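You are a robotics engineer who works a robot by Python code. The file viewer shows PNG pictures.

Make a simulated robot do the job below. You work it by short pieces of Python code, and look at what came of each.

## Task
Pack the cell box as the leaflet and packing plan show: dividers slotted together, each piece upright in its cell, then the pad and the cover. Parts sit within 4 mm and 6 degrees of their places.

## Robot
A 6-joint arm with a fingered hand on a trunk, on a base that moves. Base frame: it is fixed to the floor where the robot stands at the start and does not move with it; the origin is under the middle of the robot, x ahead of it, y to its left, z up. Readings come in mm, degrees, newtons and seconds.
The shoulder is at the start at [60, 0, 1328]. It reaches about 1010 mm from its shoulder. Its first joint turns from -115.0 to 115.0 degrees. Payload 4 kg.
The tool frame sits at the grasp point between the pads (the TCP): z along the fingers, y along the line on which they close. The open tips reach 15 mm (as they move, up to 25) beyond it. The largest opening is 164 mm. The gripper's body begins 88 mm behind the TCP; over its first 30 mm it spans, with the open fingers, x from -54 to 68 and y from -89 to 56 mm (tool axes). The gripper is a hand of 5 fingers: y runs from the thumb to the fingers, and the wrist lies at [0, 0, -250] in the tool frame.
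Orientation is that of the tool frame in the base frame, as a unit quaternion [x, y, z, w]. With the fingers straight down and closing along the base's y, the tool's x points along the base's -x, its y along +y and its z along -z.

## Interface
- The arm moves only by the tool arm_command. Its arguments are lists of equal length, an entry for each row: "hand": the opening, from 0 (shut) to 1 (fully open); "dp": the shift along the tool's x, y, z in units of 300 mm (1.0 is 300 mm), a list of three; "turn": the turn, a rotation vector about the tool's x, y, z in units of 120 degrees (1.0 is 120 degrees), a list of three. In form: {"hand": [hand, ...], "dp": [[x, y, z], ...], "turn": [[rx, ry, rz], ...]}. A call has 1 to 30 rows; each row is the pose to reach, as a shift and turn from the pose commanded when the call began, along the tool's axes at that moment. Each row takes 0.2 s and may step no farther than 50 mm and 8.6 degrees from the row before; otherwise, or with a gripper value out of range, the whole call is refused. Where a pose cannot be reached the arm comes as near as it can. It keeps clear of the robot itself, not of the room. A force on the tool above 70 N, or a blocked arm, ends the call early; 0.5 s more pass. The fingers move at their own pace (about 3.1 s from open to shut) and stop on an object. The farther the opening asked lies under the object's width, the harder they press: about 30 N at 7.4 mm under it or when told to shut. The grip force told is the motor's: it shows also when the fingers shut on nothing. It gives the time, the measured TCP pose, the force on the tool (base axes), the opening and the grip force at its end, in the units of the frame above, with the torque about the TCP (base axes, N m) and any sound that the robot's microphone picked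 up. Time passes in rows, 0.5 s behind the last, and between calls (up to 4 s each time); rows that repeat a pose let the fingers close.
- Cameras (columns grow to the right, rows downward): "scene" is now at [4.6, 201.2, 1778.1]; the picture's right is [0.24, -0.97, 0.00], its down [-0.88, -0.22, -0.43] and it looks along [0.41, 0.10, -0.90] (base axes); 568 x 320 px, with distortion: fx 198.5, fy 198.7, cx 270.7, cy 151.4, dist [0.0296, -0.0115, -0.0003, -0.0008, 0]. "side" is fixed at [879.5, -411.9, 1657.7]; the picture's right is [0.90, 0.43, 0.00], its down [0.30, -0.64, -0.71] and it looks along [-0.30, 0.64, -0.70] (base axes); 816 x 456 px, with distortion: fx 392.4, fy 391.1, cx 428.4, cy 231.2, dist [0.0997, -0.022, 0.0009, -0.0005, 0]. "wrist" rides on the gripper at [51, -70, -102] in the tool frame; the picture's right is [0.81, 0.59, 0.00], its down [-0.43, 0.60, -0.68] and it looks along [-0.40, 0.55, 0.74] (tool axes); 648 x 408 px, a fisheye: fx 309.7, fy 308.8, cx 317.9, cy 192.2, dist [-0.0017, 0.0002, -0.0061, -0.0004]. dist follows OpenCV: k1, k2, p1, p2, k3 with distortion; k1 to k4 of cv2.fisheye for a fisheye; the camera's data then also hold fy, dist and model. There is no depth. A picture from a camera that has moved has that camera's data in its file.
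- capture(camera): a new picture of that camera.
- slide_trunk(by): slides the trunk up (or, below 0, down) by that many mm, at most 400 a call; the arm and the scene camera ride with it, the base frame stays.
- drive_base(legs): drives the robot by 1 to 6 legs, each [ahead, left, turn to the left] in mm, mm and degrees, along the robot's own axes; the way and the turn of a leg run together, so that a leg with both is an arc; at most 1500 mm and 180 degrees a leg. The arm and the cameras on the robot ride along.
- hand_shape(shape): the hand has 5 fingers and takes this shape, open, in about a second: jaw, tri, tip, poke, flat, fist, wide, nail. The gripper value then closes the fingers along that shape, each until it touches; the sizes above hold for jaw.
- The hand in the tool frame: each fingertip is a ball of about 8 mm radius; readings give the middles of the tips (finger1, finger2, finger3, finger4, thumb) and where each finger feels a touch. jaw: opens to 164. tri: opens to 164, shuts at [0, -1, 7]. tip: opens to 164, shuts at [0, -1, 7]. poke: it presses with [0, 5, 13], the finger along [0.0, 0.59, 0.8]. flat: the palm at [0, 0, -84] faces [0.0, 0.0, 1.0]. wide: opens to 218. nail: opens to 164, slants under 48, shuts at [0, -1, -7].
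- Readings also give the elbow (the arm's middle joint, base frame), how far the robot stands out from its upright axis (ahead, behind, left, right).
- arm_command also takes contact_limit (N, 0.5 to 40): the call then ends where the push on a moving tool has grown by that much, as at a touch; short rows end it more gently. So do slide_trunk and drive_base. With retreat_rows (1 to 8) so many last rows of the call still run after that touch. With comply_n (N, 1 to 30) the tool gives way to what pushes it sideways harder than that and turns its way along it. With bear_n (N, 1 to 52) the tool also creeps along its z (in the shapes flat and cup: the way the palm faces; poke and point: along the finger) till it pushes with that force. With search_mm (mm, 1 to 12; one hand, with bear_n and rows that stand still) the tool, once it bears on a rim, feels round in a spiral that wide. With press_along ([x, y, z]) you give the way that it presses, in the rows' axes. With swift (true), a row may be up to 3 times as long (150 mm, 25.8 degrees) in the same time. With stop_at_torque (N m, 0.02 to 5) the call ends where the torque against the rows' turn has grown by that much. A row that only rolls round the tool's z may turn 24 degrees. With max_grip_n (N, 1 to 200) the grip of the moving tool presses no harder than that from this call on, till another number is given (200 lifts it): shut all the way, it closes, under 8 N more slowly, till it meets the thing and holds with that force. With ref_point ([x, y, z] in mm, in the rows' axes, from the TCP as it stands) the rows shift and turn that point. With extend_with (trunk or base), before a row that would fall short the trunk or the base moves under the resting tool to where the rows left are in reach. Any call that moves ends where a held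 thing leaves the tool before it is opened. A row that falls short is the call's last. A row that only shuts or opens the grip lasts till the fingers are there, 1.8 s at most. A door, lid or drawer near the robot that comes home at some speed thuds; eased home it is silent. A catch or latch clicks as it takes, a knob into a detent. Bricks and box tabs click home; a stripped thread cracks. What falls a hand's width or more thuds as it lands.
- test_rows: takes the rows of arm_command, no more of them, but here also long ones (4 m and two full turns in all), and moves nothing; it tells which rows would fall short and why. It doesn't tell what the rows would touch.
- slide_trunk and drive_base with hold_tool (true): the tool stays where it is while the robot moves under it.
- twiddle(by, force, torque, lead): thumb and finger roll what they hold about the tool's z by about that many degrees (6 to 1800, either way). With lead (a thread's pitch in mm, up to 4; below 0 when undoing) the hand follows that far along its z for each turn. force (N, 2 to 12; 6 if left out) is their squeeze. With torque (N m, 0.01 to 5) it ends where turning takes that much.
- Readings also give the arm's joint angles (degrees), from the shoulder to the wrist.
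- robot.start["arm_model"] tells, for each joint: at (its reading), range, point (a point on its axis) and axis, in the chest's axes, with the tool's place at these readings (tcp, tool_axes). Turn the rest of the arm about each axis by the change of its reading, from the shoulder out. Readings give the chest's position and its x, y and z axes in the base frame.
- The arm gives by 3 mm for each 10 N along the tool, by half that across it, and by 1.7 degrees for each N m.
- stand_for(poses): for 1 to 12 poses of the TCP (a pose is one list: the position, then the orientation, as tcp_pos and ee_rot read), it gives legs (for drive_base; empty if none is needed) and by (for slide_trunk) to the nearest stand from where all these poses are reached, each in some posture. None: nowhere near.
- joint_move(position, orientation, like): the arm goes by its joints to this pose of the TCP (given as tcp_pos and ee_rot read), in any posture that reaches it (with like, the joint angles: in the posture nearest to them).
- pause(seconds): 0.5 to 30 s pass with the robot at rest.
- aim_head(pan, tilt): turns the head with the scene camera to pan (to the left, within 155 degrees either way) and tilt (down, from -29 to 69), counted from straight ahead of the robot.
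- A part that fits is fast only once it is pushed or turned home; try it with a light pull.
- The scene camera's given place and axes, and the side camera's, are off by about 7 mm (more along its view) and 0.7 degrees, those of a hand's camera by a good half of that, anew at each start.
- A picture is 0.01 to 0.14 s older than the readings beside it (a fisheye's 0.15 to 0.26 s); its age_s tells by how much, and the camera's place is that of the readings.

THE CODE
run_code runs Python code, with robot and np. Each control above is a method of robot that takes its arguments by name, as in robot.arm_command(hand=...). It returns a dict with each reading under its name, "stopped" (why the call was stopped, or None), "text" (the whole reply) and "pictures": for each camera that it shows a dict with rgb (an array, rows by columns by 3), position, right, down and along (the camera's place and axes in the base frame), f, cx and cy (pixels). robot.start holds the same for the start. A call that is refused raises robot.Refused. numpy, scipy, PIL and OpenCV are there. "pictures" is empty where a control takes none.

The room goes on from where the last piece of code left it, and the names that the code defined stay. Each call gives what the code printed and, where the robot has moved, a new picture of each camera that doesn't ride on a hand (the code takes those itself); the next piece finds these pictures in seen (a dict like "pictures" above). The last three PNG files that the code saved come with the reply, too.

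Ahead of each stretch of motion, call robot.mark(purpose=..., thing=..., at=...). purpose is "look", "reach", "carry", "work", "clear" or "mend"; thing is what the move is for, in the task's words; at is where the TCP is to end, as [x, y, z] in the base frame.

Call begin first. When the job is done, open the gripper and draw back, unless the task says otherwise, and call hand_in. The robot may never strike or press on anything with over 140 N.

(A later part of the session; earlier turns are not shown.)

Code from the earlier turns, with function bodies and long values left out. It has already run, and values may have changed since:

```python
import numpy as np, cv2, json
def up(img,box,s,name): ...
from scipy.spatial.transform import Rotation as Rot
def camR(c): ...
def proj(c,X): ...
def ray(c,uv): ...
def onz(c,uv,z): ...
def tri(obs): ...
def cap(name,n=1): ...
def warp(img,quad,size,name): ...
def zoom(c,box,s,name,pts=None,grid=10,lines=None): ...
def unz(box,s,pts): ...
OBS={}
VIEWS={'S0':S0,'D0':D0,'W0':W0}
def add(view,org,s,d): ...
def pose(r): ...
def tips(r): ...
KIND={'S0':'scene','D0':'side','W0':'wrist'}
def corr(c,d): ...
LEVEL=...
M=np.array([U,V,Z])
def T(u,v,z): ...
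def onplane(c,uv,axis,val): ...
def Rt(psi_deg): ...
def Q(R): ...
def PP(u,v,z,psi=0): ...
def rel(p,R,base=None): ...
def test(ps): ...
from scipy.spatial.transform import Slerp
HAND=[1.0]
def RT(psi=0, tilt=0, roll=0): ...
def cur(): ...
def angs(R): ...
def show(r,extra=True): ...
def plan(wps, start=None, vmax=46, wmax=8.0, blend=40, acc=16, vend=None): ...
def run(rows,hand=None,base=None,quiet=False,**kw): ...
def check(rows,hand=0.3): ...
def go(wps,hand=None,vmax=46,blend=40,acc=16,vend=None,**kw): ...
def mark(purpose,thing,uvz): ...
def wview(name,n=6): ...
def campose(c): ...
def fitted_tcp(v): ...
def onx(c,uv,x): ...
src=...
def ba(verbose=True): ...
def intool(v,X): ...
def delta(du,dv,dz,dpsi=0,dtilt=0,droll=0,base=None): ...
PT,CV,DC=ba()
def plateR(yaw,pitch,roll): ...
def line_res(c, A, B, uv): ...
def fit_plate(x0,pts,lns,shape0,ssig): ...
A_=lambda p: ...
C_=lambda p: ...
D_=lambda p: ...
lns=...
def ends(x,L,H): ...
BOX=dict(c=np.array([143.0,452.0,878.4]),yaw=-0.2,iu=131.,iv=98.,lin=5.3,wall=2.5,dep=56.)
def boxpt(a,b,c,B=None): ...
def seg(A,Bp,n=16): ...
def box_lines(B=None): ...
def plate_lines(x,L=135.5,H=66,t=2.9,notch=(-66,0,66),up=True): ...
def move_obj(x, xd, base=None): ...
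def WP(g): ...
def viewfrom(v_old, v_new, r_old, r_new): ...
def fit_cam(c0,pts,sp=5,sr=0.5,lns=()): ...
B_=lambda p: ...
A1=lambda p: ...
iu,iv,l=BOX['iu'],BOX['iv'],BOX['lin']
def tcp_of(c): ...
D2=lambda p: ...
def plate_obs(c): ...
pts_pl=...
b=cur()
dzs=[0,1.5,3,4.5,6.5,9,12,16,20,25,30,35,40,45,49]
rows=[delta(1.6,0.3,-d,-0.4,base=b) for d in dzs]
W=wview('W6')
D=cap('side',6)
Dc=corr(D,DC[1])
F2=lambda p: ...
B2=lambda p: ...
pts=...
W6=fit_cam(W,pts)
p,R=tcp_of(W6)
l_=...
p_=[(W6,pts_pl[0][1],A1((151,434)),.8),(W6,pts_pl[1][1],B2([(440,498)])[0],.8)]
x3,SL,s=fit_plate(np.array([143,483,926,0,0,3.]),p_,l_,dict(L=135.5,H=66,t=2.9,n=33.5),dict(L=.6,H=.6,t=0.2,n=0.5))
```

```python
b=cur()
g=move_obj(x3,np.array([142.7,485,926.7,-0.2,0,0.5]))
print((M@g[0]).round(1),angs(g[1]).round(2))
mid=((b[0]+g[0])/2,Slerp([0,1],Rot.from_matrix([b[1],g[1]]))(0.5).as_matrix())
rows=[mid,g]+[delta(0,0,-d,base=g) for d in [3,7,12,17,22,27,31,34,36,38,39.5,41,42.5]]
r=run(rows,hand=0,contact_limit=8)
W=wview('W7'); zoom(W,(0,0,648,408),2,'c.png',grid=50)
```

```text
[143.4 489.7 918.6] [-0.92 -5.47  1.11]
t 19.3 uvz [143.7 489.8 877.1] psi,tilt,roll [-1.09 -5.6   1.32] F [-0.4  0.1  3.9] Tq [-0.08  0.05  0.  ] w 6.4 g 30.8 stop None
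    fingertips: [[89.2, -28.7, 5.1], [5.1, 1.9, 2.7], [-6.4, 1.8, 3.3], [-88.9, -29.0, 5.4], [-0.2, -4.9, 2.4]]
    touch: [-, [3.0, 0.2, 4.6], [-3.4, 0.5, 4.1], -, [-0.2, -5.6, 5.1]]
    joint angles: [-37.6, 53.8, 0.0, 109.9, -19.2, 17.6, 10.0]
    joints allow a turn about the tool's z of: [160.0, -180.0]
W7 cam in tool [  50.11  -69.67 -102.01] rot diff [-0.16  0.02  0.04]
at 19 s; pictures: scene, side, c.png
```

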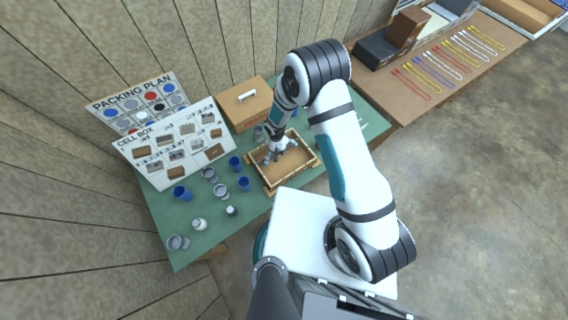

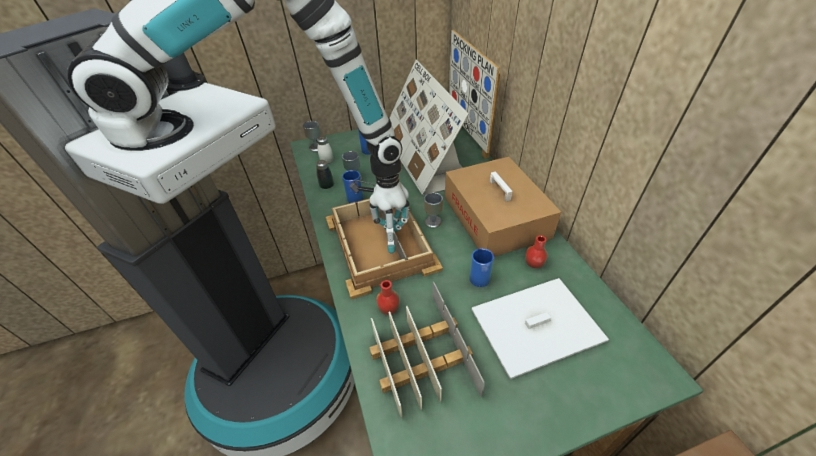

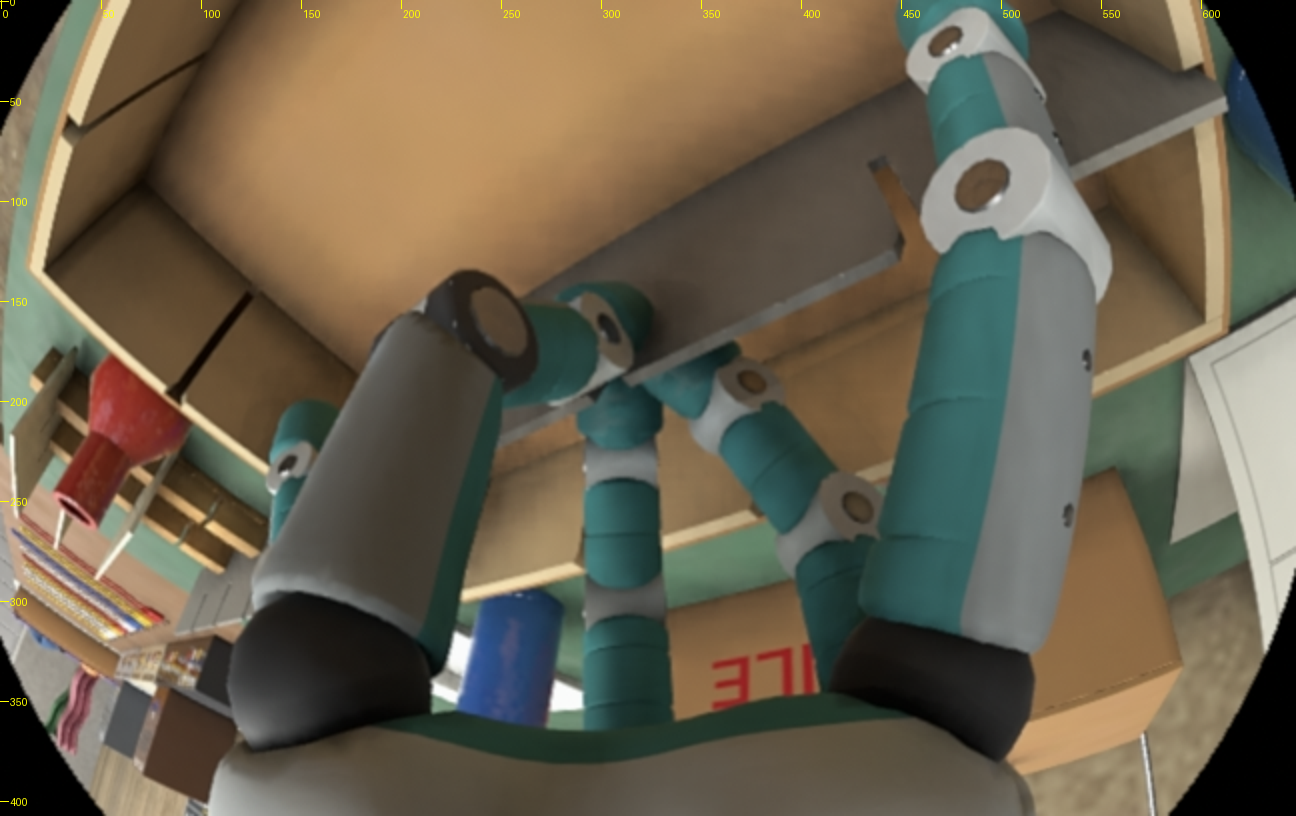

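```python
pts=[(boxpt(iu,-iv,0),F2((47,271)),.7),(boxpt(iu+l/2,-33,0),F2((175,398)),.7),(boxpt(66,-iv-l/2,0),F2((73,132)),.7),
     (boxpt(-iu-l,iv+l,0),F2((1222,328)),.7),(boxpt(-iu,iv,0),F2((1206,320)),.7),(boxpt(-iu,33-4.5,0),F2((1184,69)),.7),(boxpt(iu,-33,-56),F2((253,288)),1),(PT['vase1'],F2((76,511)),.7),(boxpt(66+4.5,iv,0),F2((578,562)),1)]
W7=fit_cam(W,pts)
p,R=tcp_of(W7); print((M@p).round(1),angs(R).round(2))
x4,SL,s=fit_plate(np.array([143,485,888,0,0,0.]),[(W7,)+o[1:] for o in p_],[(W7,)+o[1:] for o in l_],dict(L=135.5,H=66,t=2.9,n=33.5),dict(L=.6,H=.6,t=0.2,n=0.5)); print(ends(x4,SL['L'],SL['H']))
zoom(W7,(0,0,648,408),2,'c.png',grid=50,lines=[proj(W7,l) for l in box_lines()+plate_lines(x4)])
```

```text
cam shift uvz [-1.8 -4.   0.1] rot [ 0.11 -0.23  0.04] cost 10.5 max 2.1
[142.2 486.4 877.1] [-0.89 -5.49  1.32]
pose [ 1.4360e+02  4.8407e+02  8.8876e+02 -2.6000e-01  2.6000e-01  3.6000e-01] sd [0.46 0.55 0.75 0.34 0.49 0.3 ] {'L': np.float64(135.8), 'H': np.float64(65.9), 't': np.float64(2.9), 'n': np.float64(33.5)} cost 5.8 max 2.6
[[  7.5 485.1 823.5]
 [279.1 483.9 822.2]
 [  7.8 484.7 889.4]
 [279.4 483.5 888.2]]
at 19 s; pictures: c.png
```

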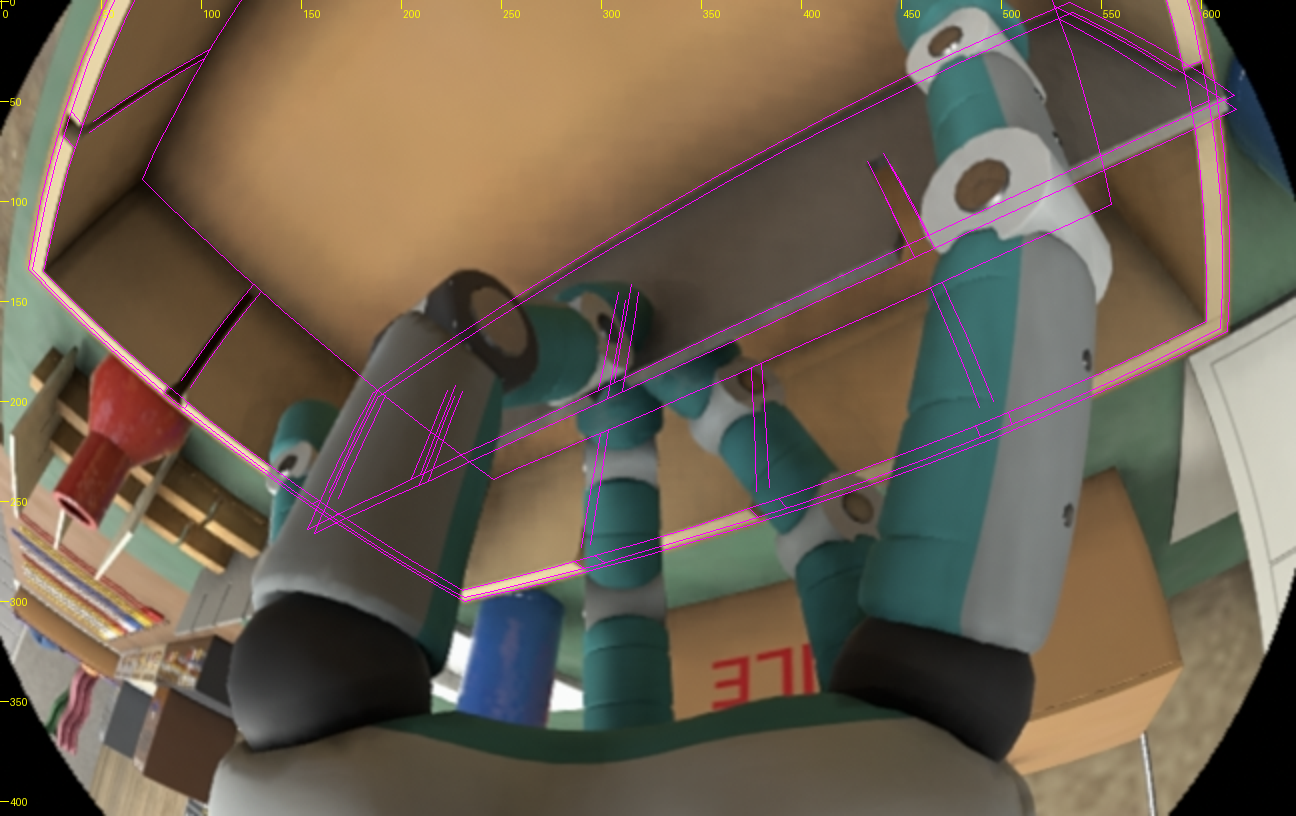

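```python
def go(wps,hand=None,vmax=46,blend=40,acc=16,vend=None,hold=0,pre=None,**kw):
    rows=plan(wps,vmax=vmax,blend=blend,acc=acc,vend=vend)
    hs=[HAND[0] if hand is None else hand]*len(rows) if not callable(hand) else [hand(p,i,len(rows)) for i,(p,R) in enumerate(rows)]
    t=check(rows,hs[-1])
    if 'every row' not in t: print('NOT RUN:',t); return None
    rows+= [rows[-1]]*hold; hs+=[hs[-1]]*hold
    return run(rows,hs,**kw)
mark('clear','long divider',(143.7,488,930))
g=delta(0,-1.5,0)
r=run([g,g],hand=[20/164,20/164])
```

```text
t 20.2 uvz [144.2 487.7 876.8] psi,tilt,roll [-1.1  -5.67  1.17] F [0.6 1.7 3.4] Tq [-0.06  0.04 -0.06] w 10.4 g 0.1 stop None
    fingertips: [[89.2, -28.7, 5.1], [7.3, 5.3, 4.8], [-6.8, 5.4, 4.0], [-88.9, -29.0, 5.4], [0.5, -7.0, 3.1]]
    touch: [-, -, -, -, [-0.3, -5.0, 0.7]]
    joint angles: [-37.5, 53.8, 0.0, 110.2, -19.7, 17.1, 10.5]
    joints allow a turn about the tool's z of: [160.0, -180.0]
at 20 s; pictures: scene, side
```

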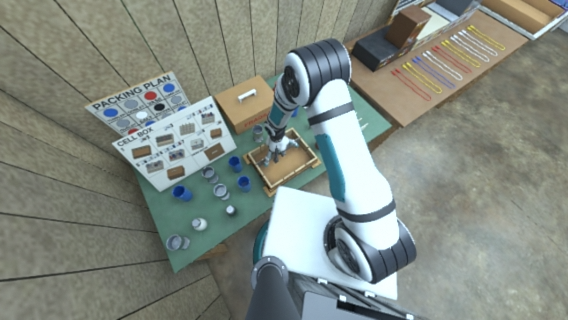

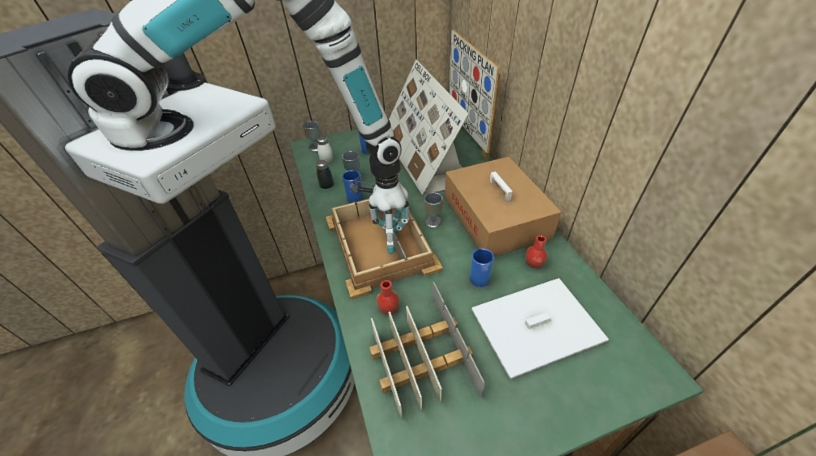

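```python
g=delta(0,-1,0)
r=run([g,g,g],hand=30/164)
```

```text
t 21.4 uvz [141.7 485.9 875.8] psi,tilt,roll [-1.09 -5.6   1.32] F [-0.2  0.2 -0.1] Tq [-0.01 -0.02  0.02] w 29.5 g 0.1 stop None
    mean force: [0.32, -0.02, 0.52]
    fingertips: [[113.0, -36.9, -10.3], [13.2, 17.3, 6.7], [-14.2, 18.0, 6.8], [-112.6, -37.0, -11.6], [-0.3, -23.2, 5.9]]
    joint angles: [-37.6, 53.9, 0.0, 110.4, -20.0, 16.9, 10.9]
    joints allow a turn about the tool's z of: [160.0, -180.0]
at 21 s; pictures: scene, side
```

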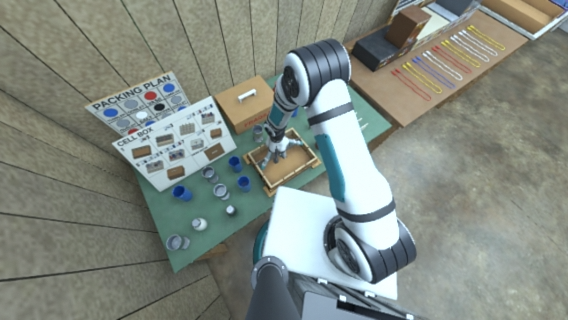

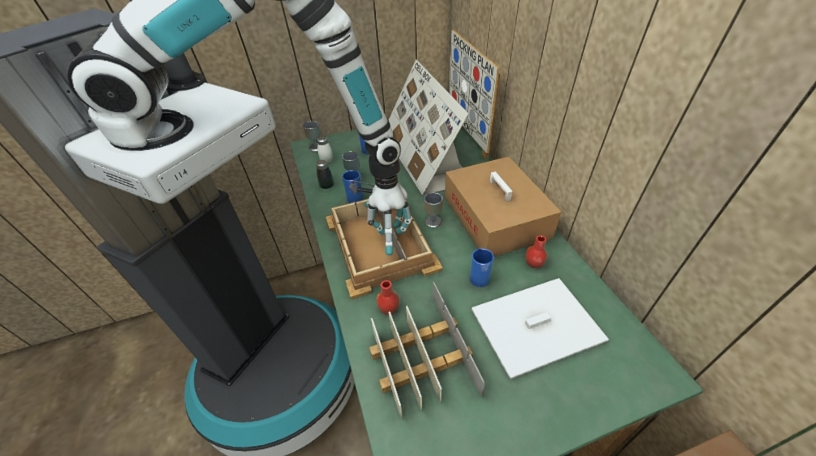

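```python
mark('reach','long divider',(497.9,521.4,883.5))
R0=RT(-0.6,0)
r=go([((142,487,945),RT(-1,-4)),((497.9,521.4,945),R0),((497.9,521.4,908),R0)],hand=lambda p,i,n:(30 if i<3 else 20)/164,blend=35,vend=6,hold=1)
W=wview('W8'); zoom(W,(0,0,648,408),2,'c.png',pts=proj(W,np.array(list(PT.values()))),grid=50)
zoom(W,(190,60,620,290),3,'b.png',grid=20)
```

```text
t 24.4 uvz [499.2 522.2 905.4] psi,tilt,roll [-0.64  0.17  0.19] F [-0.1 -1.1  0.4] Tq [ 0.03 -0.03  0.  ] w 20.3 g 0.0 stop None
    fingertips: [[112.3, -35.5, -10.8], [10.1, 13.7, 6.2], [-11.2, 14.5, 6.5], [-113.4, -36.3, -9.2], [-0.4, -17.6, 7.4]]
    joint angles: [-3.6, 70.0, 0.0, 64.4, 0.1, 45.7, -43.0]
    joints allow a turn about the tool's z of: [210.0, -130.0]
W8 cam in tool [  50.52  -71.46 -101.71] rot diff [ 0.09 -0.05 -0.  ]
at 24 s; pictures: scene, side, c.png, b.png
```

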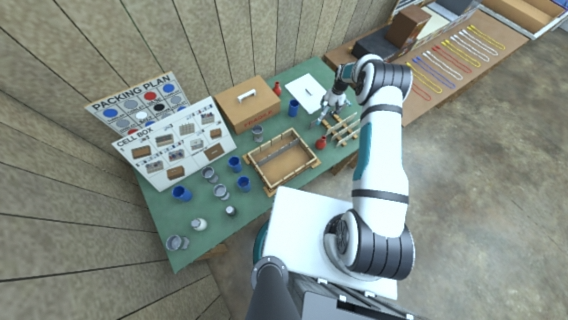

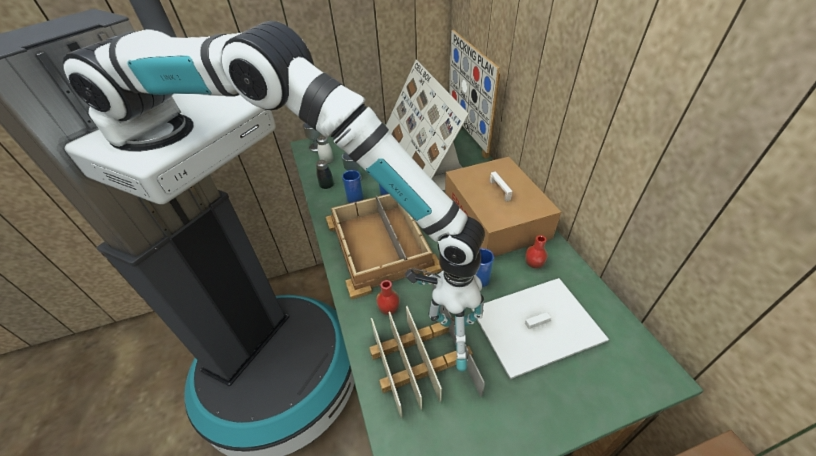

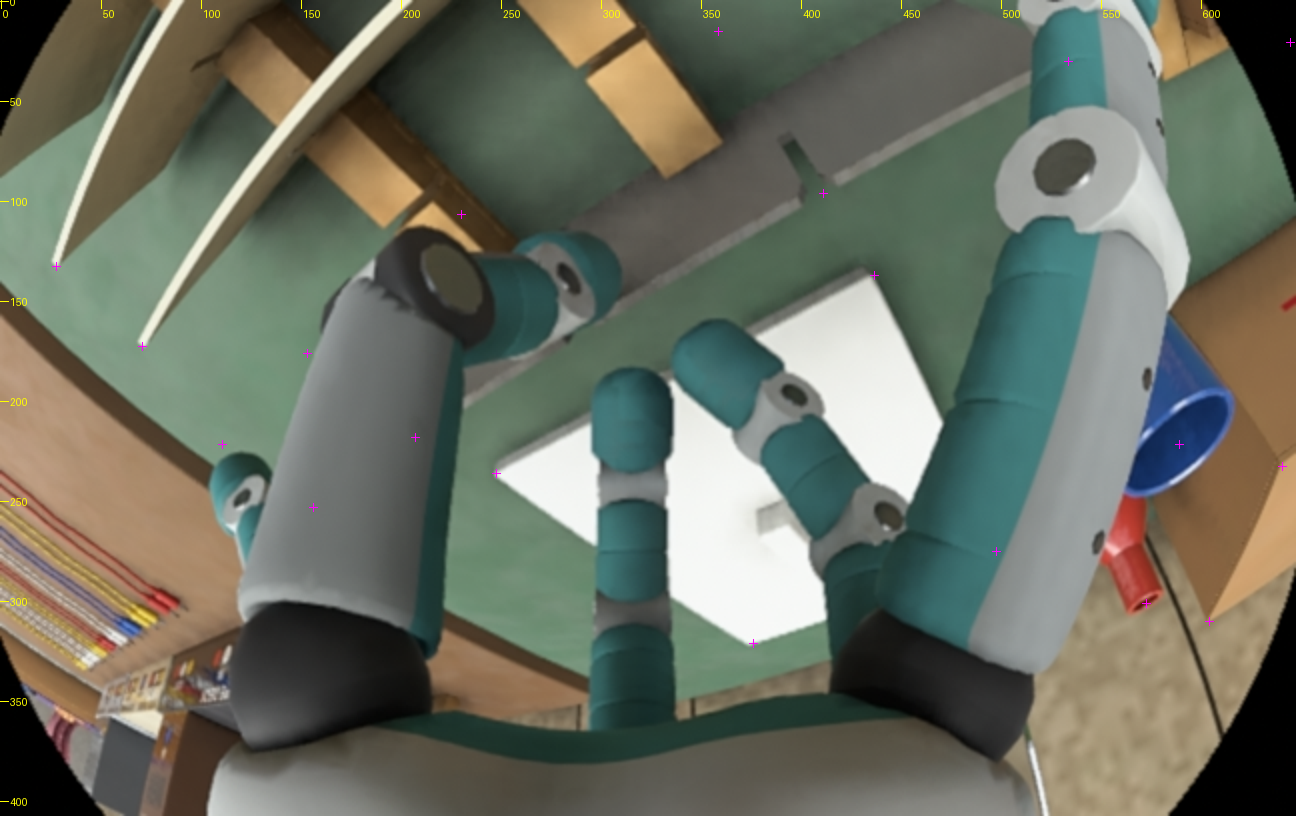

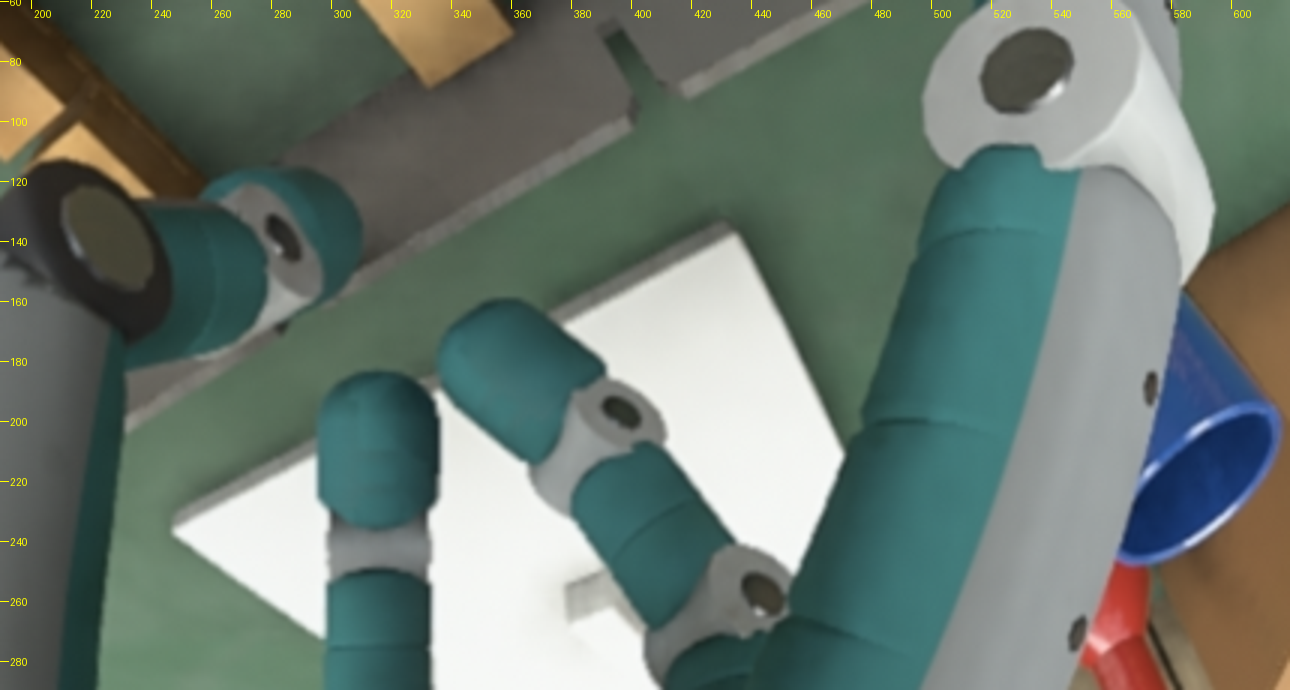

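```python
add('W8',(0,0),2,dict(s2R=(56,265),s3R=(143,346),pBR=(752,644),cBR=(1208,622),cFR=(1279,459),vase2=(1143,603)))
add('W8',(190,60),3,dict(l2n1=(657,107),pFL=(738,234),pFR=(172,532)))
for v,d in {'W5':dict(iFR=B_((157,480)),sRf=B_((458,745)),sF3=B_((295,148)),oBL=A1((806,566)),vase1=B_((176,1058))),
            'W6':dict(iFR=F2((97,223)),sRf=F2((226,332)),sF3=F2((142,86)),oBL=A1((899,642)),iBL=A1((855,620)),vase1=F2((119,456))),
            'W7':dict(iFR=F2((47,271)),sRf=F2((175,398)),sF3=F2((73,132)),oBL=F2((1222,328)),iBL=F2((1206,320)),vase1=F2((76,511)))}.items():
    for k,uv in d.items(): OBS.setdefault(k,{})[v]=uv
OBS['iFR']['W4']=unz((50,0),5.5,[(207,394)])[0]
LEVEL[0]+=['iFR','oBL','iBL']
VIEWS.pop('W3')
LAG={'W1':2.5,'W2':2.5,'W4':5}
exec(src.replace("np.array(WS*len(wv))","np.concatenate([[LAG.get(v,1.2)]*3+[.12]*3 for v in wv])"))
PT,CV,DC=ba()
for k in ['l2L','l2n1','l2n3','sLf','sLb','sRf','sRb','sF3','iFR','oBL','iBL']: print(k,(M@PT[k]).round(1))
for v in VIEWS:
    if KIND[v]=='wrist' and v!='W0':
        p,R=tcp_of(CV[v]); pr,Rr=pose(VIEWS[v]['_r']); print(v,'fit-read',(M@(p-pr)).round(1),'fit-cam',(M@(p-campose(VIEWS[v])[0])).round(1),(angs(R)-angs(Rr)).round(2))
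print(intool('W8',[PT[k] for k in ['l2L','l2n1','l2n3']]).round(1))
```

```text
cost 86.84973949527773 n 492
[[ 2.11 -3.04  7.72  0.14 -0.67 -0.28]
 [-4.21 -2.33 -0.55  0.7   0.15 -0.23]
 [ 1.68 -0.11 -0.83  0.41  0.05 -0.09]
 [-0.03  1.01  1.92 -0.05 -0.1  -0.01]
 [ 0.64 -1.51  1.96  0.09  0.05 -0.02]
 [ 0.26  0.92 -1.97  0.05 -0.01  0.01]
 [-1.68  3.23 -1.18  0.13  0.1   0.03]
 [ 0.06 -0.34  0.51  0.   -0.05  0.04]
 [ 0.5   0.54  0.01  0.1   0.03  0.06]
 [ 0.2  -0.68 -2.47 -0.08  0.06 -0.07]
 [ 0.07  1.03 -0.94 -0.11 -0.1  -0.05]]
S0 rms 0.24 []
D0 rms 0.21 []
W0 rms 0.37 [('pBR', 1.0), ('tum4', 1.6)]
W1 rms 0.25 []
W2 rms 0.24 []
W4 rms 0.3 []
W5 rms 0.17 []
W6 rms 0.27 []
W7 rms 0.36 []
W8 rms 0.58 [('cFR', 2.2)]
l2L [380.8 519.7 889. ]
l2n1 [447.2 519.4 889. ]
l2n3 [579.1 518.3 889. ]
sLf [ 11.4 419.7 879.5]
sLb [ 11.8 485.5 879.5]
sRf [277.1 418.9 879.6]
sRb [277.  484.3 879.5]
sF3 [209.2 352.2 879.6]
iFR [273.7 355.  879.4]
oBL [  7.6 557.6 879.5]
iBL [ 13.4 551.3 879.5]
W1 fit-read [-0.4 -0.7 -2.9] fit-cam [ 0.   0.6 -2.3] [-0.03  0.   -0.01]
W2 fit-read [-0.5 -0.8  1.1] fit-cam [-0.7 -0.3  2.1] [ 0.03 -0.08 -0.04]
W4 fit-read [ 2.8 -0.6  4. ] fit-cam [2.3 0.3 3.5] [ 0.02 -0.21 -0.08]
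W5 fit-read [ 0.3 -1.4 -2.5] fit-cam [-0.   0.2 -0.6] [-0.03 -0.05  0.12]
W6 fit-read [-0.5 -1.  -2.5] fit-cam [-0.   0.7  0.5] [-0.07 -0.11 -0.04]
W7 fit-read [-0.9 -1.6  1. ] fit-cam [-1.6 -1.8  1.1] [-0.08  0.11  0.2 ]
W8 fit-read [ 0.1 -1.1  1.1] fit-cam [-0.3  0.1  1.2] [ 0.06  0.13 -0.07]
[[118.4  -2.5  18.1]
 [ 52.   -2.2  17.7]
 [-79.9  -1.9  17.1]]
at 24 s; pictures: none, as the robot has not moved
```

```python
b=cur()
rows=[delta(-1,-0.5,-8,base=b),delta(-2,-1,-17,base=b)]+[delta(-2,-1,-22,base=b)]*5
r=run(rows,hand=[20/164,18/164,16/164,14/164,0,0,0],max_grip_n=20)
W=wview('W9'); VIEWS.pop('W9'); zoom(W,(0,0,648,408),2,'c.png',grid=50)
```

```text
t 27.0 uvz [498.7 520.7 883.5] psi,tilt,roll [-0.64  0.11  0.04] F [-0.7  1.6 -0.2] Tq [ 0.05 -0.01 -0.01] w 0.6 g 19.9 stop None
    mean force: [0.41, 0.02, 0.09]
    fingertips: [[98.7, -32.0, 1.1], [6.2, 7.9, 8.1], [-6.0, 7.7, 7.9], [-103.0, -33.3, -2.6], [-0.2, -4.5, 5.3]]
    touch: [-, [4.0, 4.1, 7.2], [-4.8, 3.7, 6.9], -, [0.6, -0.7, 4.9]]
    joint angles: [-3.6, 72.2, 0.0, 63.6, 0.2, 44.1, -43.1]
    joints allow a turn about the tool's z of: [210.0, -130.0]
W9 cam in tool [  52.32  -71.64 -100.65] rot diff [ 0.07 -0.12 -0.15]
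at 27 s; pictures: scene, side, c.png
```

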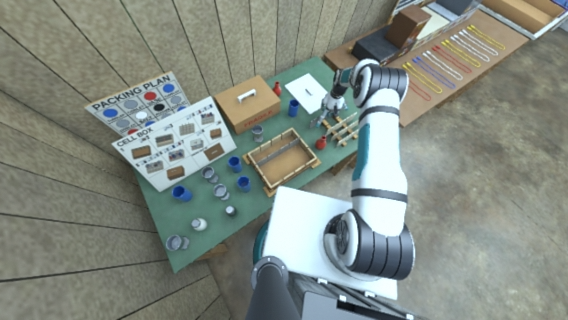

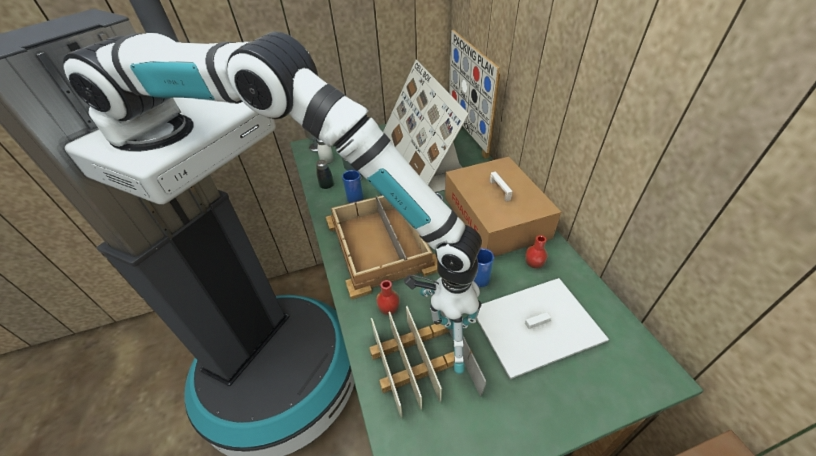

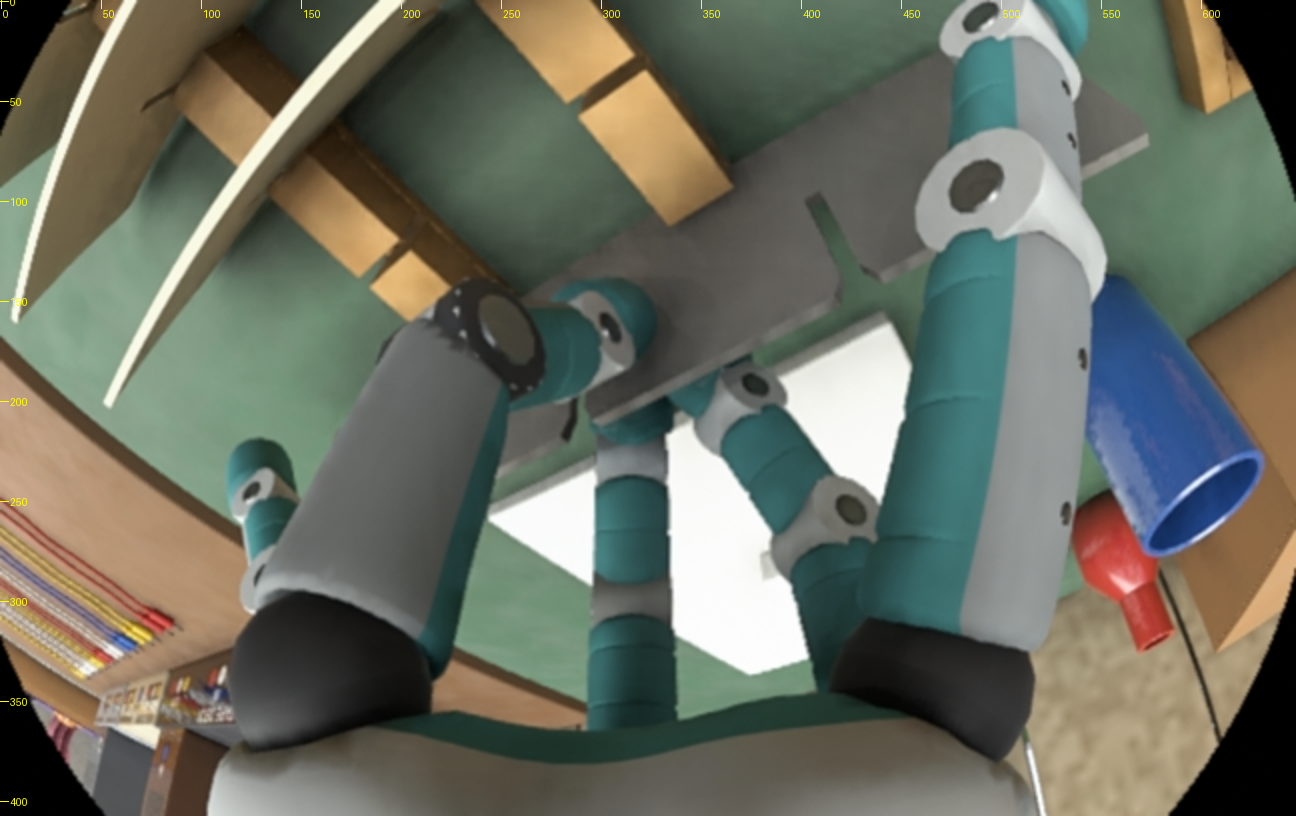

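```python
mark('carry','long divider',(128,418,883))
R=cur()[1]; R1=RT(-0.3,0)
r=go([((498.7,520.7,977),R),((215,490,977),R1),((128.5,418,972),R1),((128.5,418,950),R1)],hand=0,blend=35,acc=10,vend=4,hold=2)
W=wview('W10'); zoom(W,(0,0,648,408),2,'c.png',grid=50,lines=[proj(W,l) for l in box_lines()])
D=cap('side',6); Dc=corr(D,DC[1])
zoom(Dc,(335,180,425,290),9,'b.png')
zoom(W,(230,0,610,250),3.4,'a.png',grid=20)
```

```text
t 30.5 uvz [129.2 417.8 952.2] psi,tilt,roll [-0.24 -0.02 -0.26] F [ 0.1 -0.  -0.5] Tq [ 0.01 -0.01 -0.02] w 0.0 g 19.9 stop None
    mean force: [-0.19, -0.07, -0.33]
    fingertips: [[96.5, -31.8, 1.8], [6.2, 7.9, 8.1], [-6.0, 7.7, 7.9], [-99.8, -32.8, 0.4], [-0.1, -4.7, 4.8]]
    touch: [-, [3.9, 5.4, 7.1], [-3.1, 4.8, 8.0], -, [0.0, 0.3, 5.8]]
    joint angles: [-34.2, 37.2, 0.0, 128.2, 0.5, 14.3, -13.2]
    joints allow a turn about the tool's z of: [180.0, -160.0]
W10 cam in tool [  51.31  -70.36 -101.73] rot diff [-0.04 -0.    0.05]
at 31 s; pictures: scene, side, c.png, b.png, a.png
```

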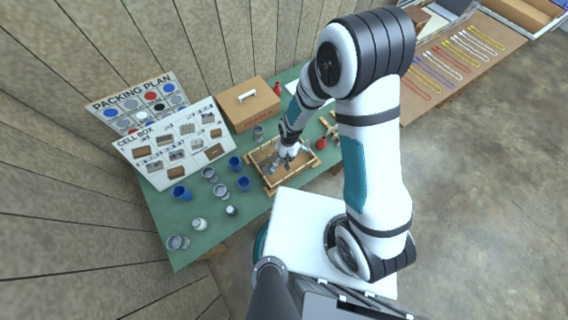

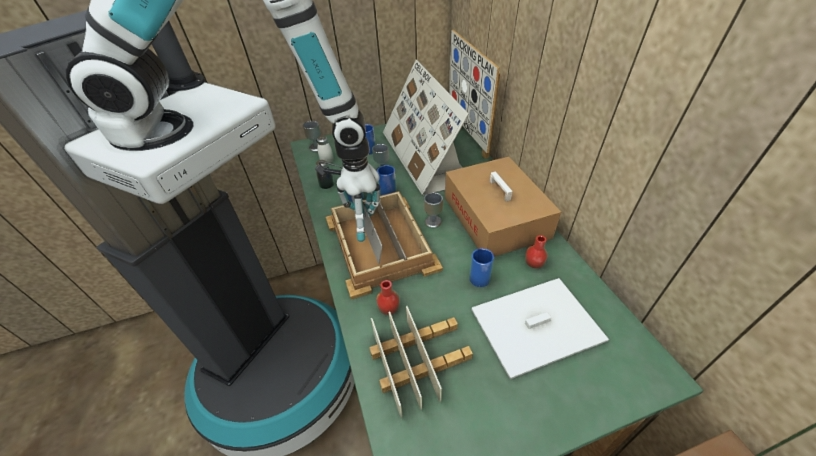

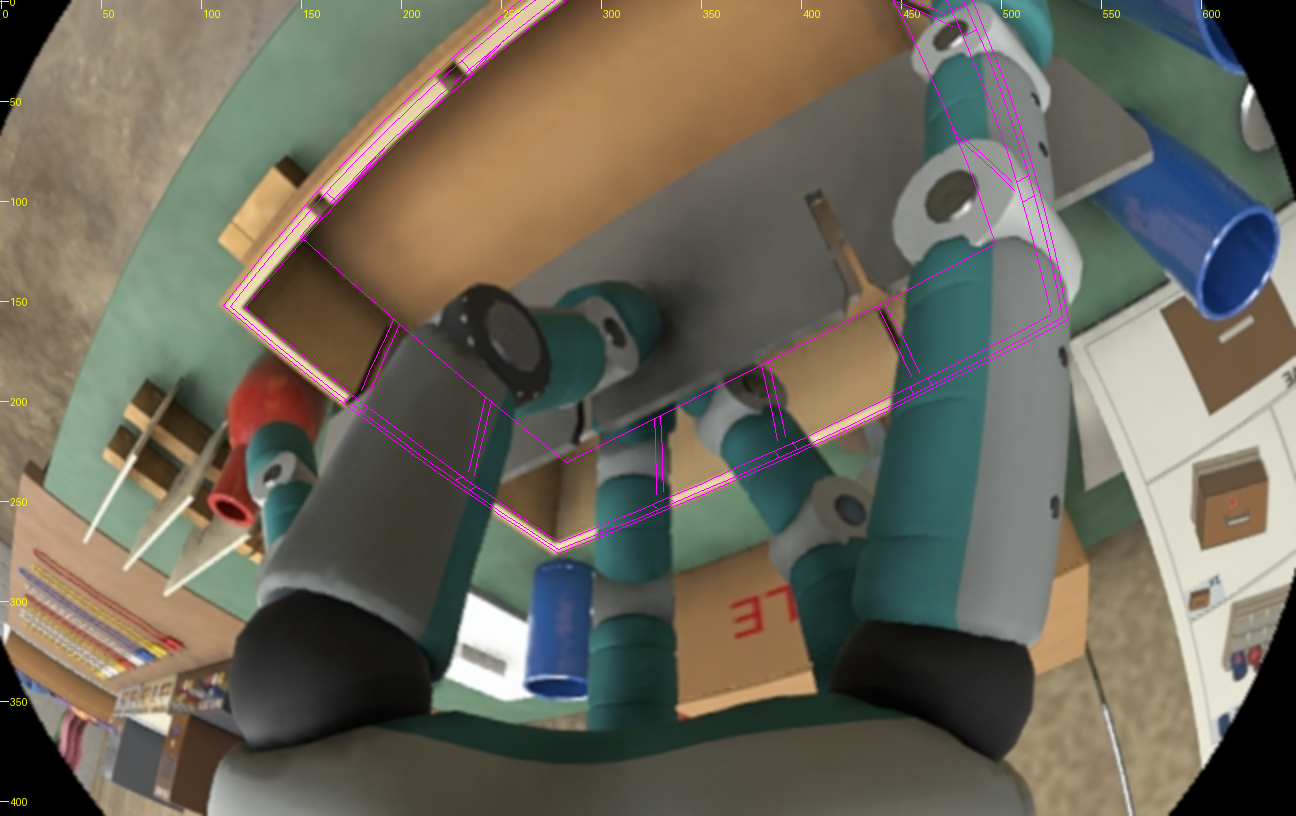

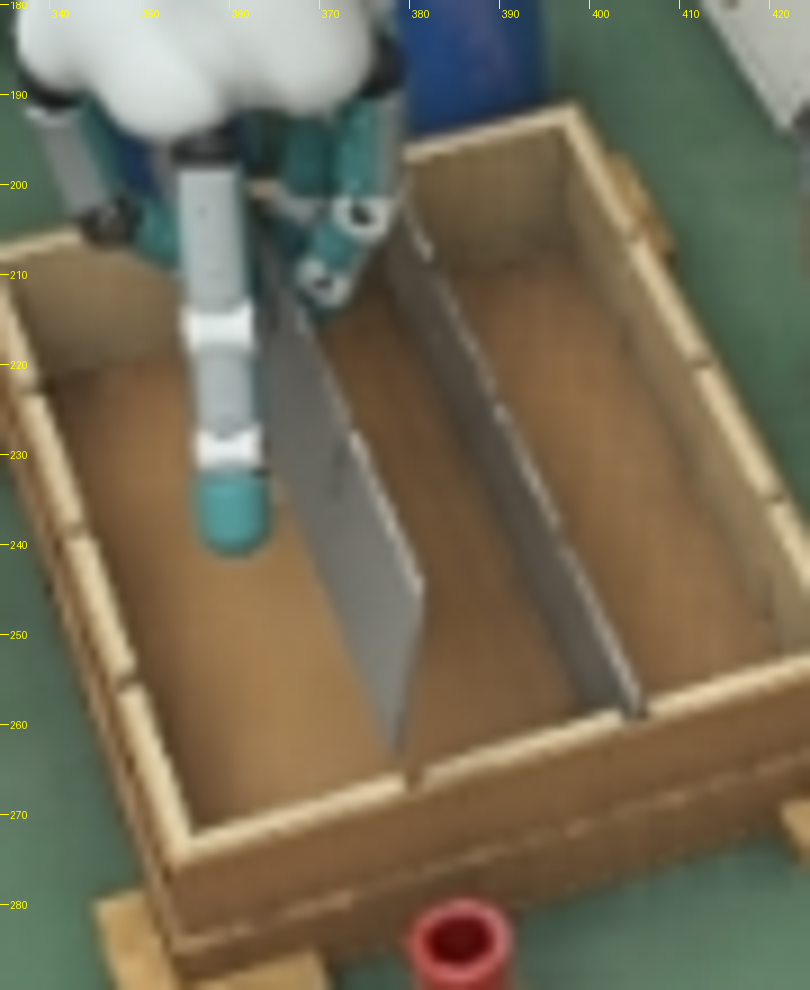

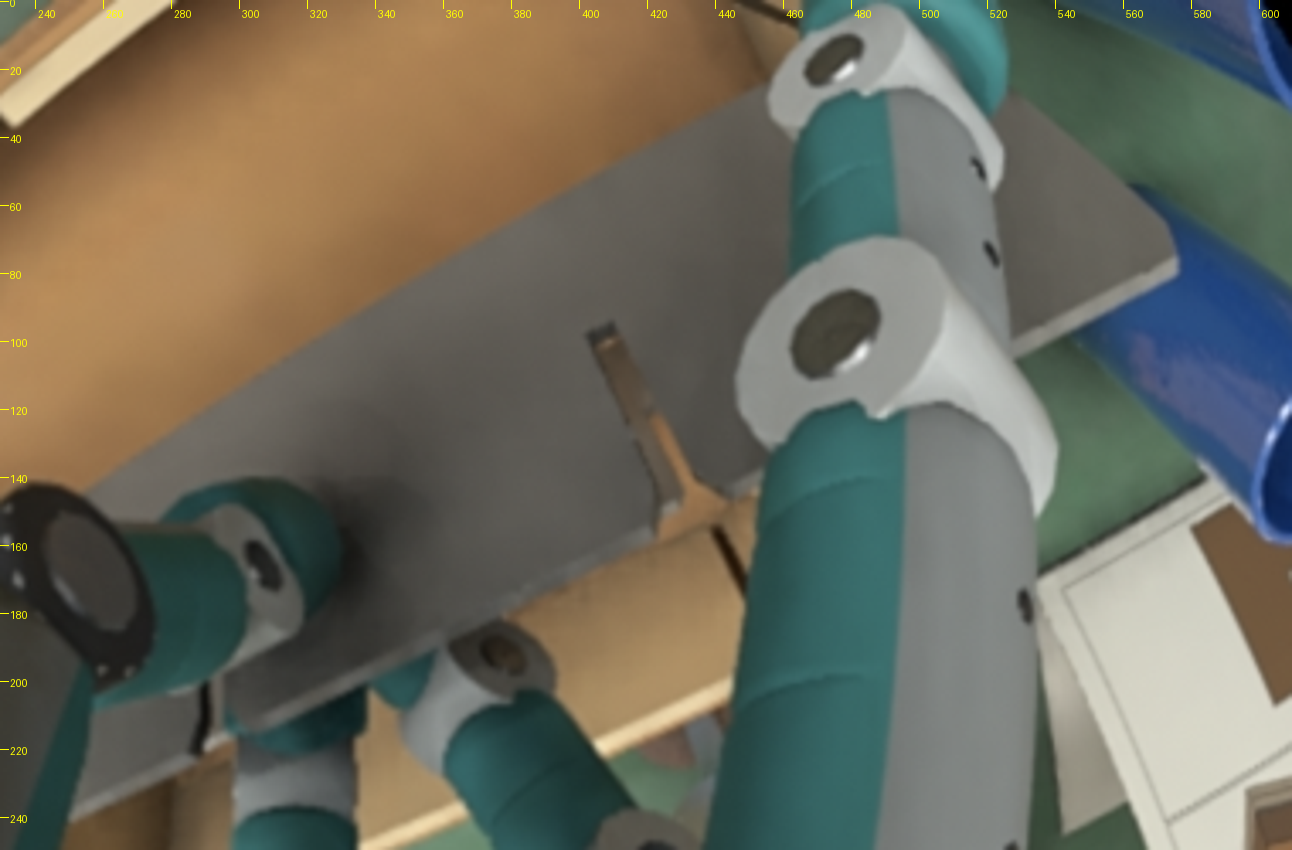

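```python
BOX['c']=np.array([144.3,452.1,879.5]); BOX['yaw']=-0.2
from scipy.ndimage import map_coordinates, gaussian_filter
def edge_pts(c,A,B,n=12,w=3.0,sign=0,chan=None,minstr=6):
    # subpixel edge points near the projection of segment AB
    g=gaussian_filter((c['rgb'].astype(float)@(np.array(chan) if chan is not None else np.ones(3)/3)),0.7)
    P=seg(A,B,n); uv=proj(c,P); uv2=proj(c,P+(B-A)/np.linalg.norm(B-A)); t=uv2-uv; t/=np.linalg.norm(t,axis=1,keepdims=True); nn=np.c_[-t[:,1],t[:,0]]
    out=[]; s=np.arange(-w,w+.01,0.1)
    for p,d,tt in zip(uv,nn,t):
        if not(3<p[0]<g.shape[1]-4 and 3<p[1]<g.shape[0]-4): continue
        prof=np.mean([map_coordinates(g,[p[1]+s*d[1]+k*tt[1],p[0]+s*d[0]+k*tt[0]],order=3,prefilter=False) for k in(-1,0,1)],0)
        gr=np.gradient(prof,0.1); sc=np.abs(gr) if sign==0 else gr*sign
        i=sc.argmax()
        if 1<i<len(s)-2 and sc[i]>minstr: out.append(p+s[i]*d)
    return np.array(out).reshape(-1,2)
zoom(W,(100,20,300,290),4,'a.png',grid=20,lines=[proj(W,l) for l in box_lines()])
zoom(W,(100,20,300,290),4,'b.png',grid=20)
```

```text
at 31 s; pictures: a.png, b.png
```

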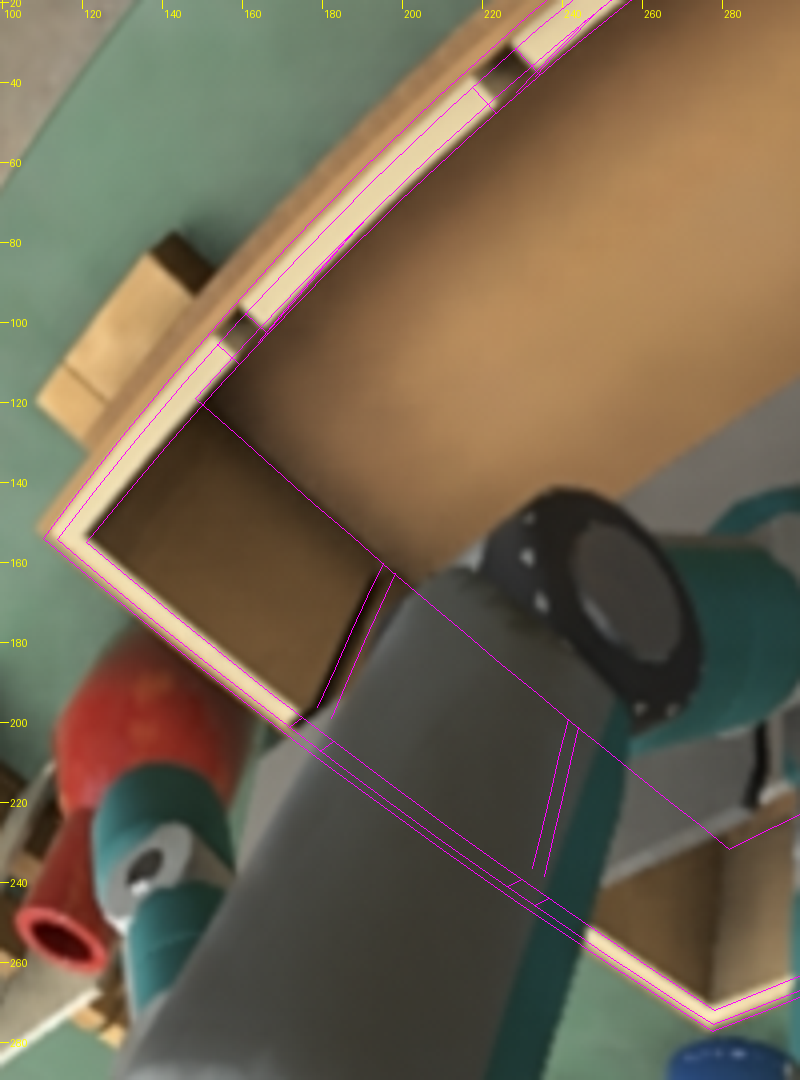

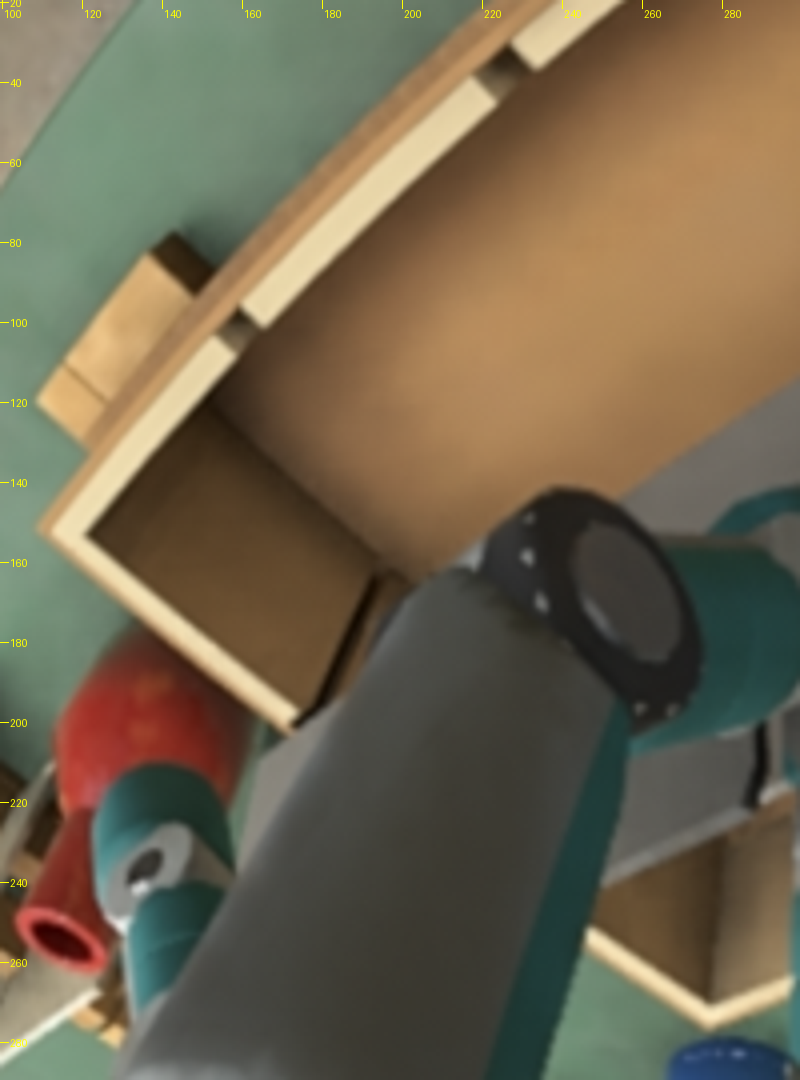

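```python
G1=lambda p:unz((100,20),4,[p])[0]; G2=lambda p:unz((230,0),3.4,p); G3=lambda p:unz((335,180),9,p)
pts=[(boxpt(iu,-iv,0),G1((88,535)),.5),(boxpt(66,-iv-l/2,0),G1((240,329)),.5),(boxpt(0,-iv-l/2,0),G1((505,71)),.5),(boxpt(iu,iv,0),G1((710,1006)),.5),(boxpt(iu,-33-4.5,0),G1((301,712)),.6),(boxpt(-66,iv,-56),G2([(714,524)])[0],.8),(PT['vase1'],G1((62,940)),.7)]
W10=fit_cam(W,pts,sp=2,sr=0.15,lns=[(boxpt(-100,iv+l+2.5,0),boxpt(100,iv+l+2.5,0),G2([(602,759),(730,703),(365,848)]),.6)])
FT=lambda S:((-100,-S['t']/2,0),(100,-S['t']/2,0)); BT=lambda S:((-100,S['t']/2,0),(100,S['t']/2,0)); FB=lambda S:((-100,-S['t']/2,-S['H']),(100,-S['t']/2,-S['H']))
LE=lambda S:((-S['L'],-S['t']/2,-10),(-S['L'],-S['t']/2,-50)); RE=lambda S:((S['L'],-S['t']/2,-10),(S['L'],-S['t']/2,-50))
l_=[(W10,FT,G2([(1015,341),(1172,257),(245,718),(440,634),(650,525)]),.7),
    (W10,BT,G2([(1017,358),(1178,272),(255,731),(75,822),(510,613),(655,541)]),.6),
    (W10,FB,np.r_[G2([(92,489),(400,292),(765,89)]),[G1((265,751)),G1((335,700))]],.6),
    (W10,LE,G2([(1025,98),(1128,184),(1163,220)]),.6),
    (W10,RE,np.array([G1((255,765)),G1((238,850))]),1.0),
    (Dc,lambda S:((S['L'],0,-10),(S['L'],0,-50)),G3([(420,610),(402,735)]),.5)]
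p_=[(W10,lambda S:(-66,-S['t']/2,-S['n']),G2([(599,328)])[0],.8),(W10,lambda S:(-66,S['t']/2,0),G2([(694,520)])[0],.8),(W10,lambda S:(0,S['t']/2,0),G2([(229,743)])[0],.8),
    (Dc,lambda S:(S['L']-2,0,0),G3([(421,586)])[0],.5),(Dc,lambda S:(S['L']-1,0,-S['H']),G3([(398,762)])[0],.7)]
LS=dict(L=135.6,H=66,t=2.9,n=33.5); LSS=dict(L=.4,H=.4,t=0.15,n=0.4)
x5,SL,s=fit_plate(np.array([144,420,958,0,0,-6.]),p_,l_,LS,LSS); print(ends(x5,SL['L'],SL['H'])); print(s.fun.round(1))
zoom(W10,(100,0,610,290),2.5,'a.png',grid=20,lines=[proj(W10,l) for l in plate_lines(x5)])
```

```text
cam shift uvz [0.5 1.  0.2] rot [ 0.01 -0.    0.18] cost 16.5 max 5.9
pose [ 1.4526e+02  4.2556e+02  9.6168e+02 -2.0000e-01  1.3500e+00 -1.0590e+01] sd [0.2  0.33 0.39 0.12 0.19 0.35] {'L': np.float64(136.1), 'H': np.float64(65.9), 't': np.float64(2.9), 'n': np.float64(33.6)} cost 12.3 max 2.4
[[  7.6 413.9 900.1]
 [279.8 413.  893.7]
 [  9.2 426.  964.9]
 [281.3 425.1 958.5]]
[ 0.6 -0.   0.3  0.1  0.1  1.1 -0.6  0.4 -0.1 -1.3 -0.3  0.8  1.8 -2.4
 -0.4  0.   1.1  1.2 -1.5 -0.9 -0.5 -0.9 -0.8 -0.3  1.4  0.7  0.5  0.8
 -0.5 -0.4 -0.1 -0.4 -0.2  1.3 -0.2  0.   0.2  0.1  0.6  0.4 -0.   0.3
 -0.9]
at 31 s; pictures: a.png
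```

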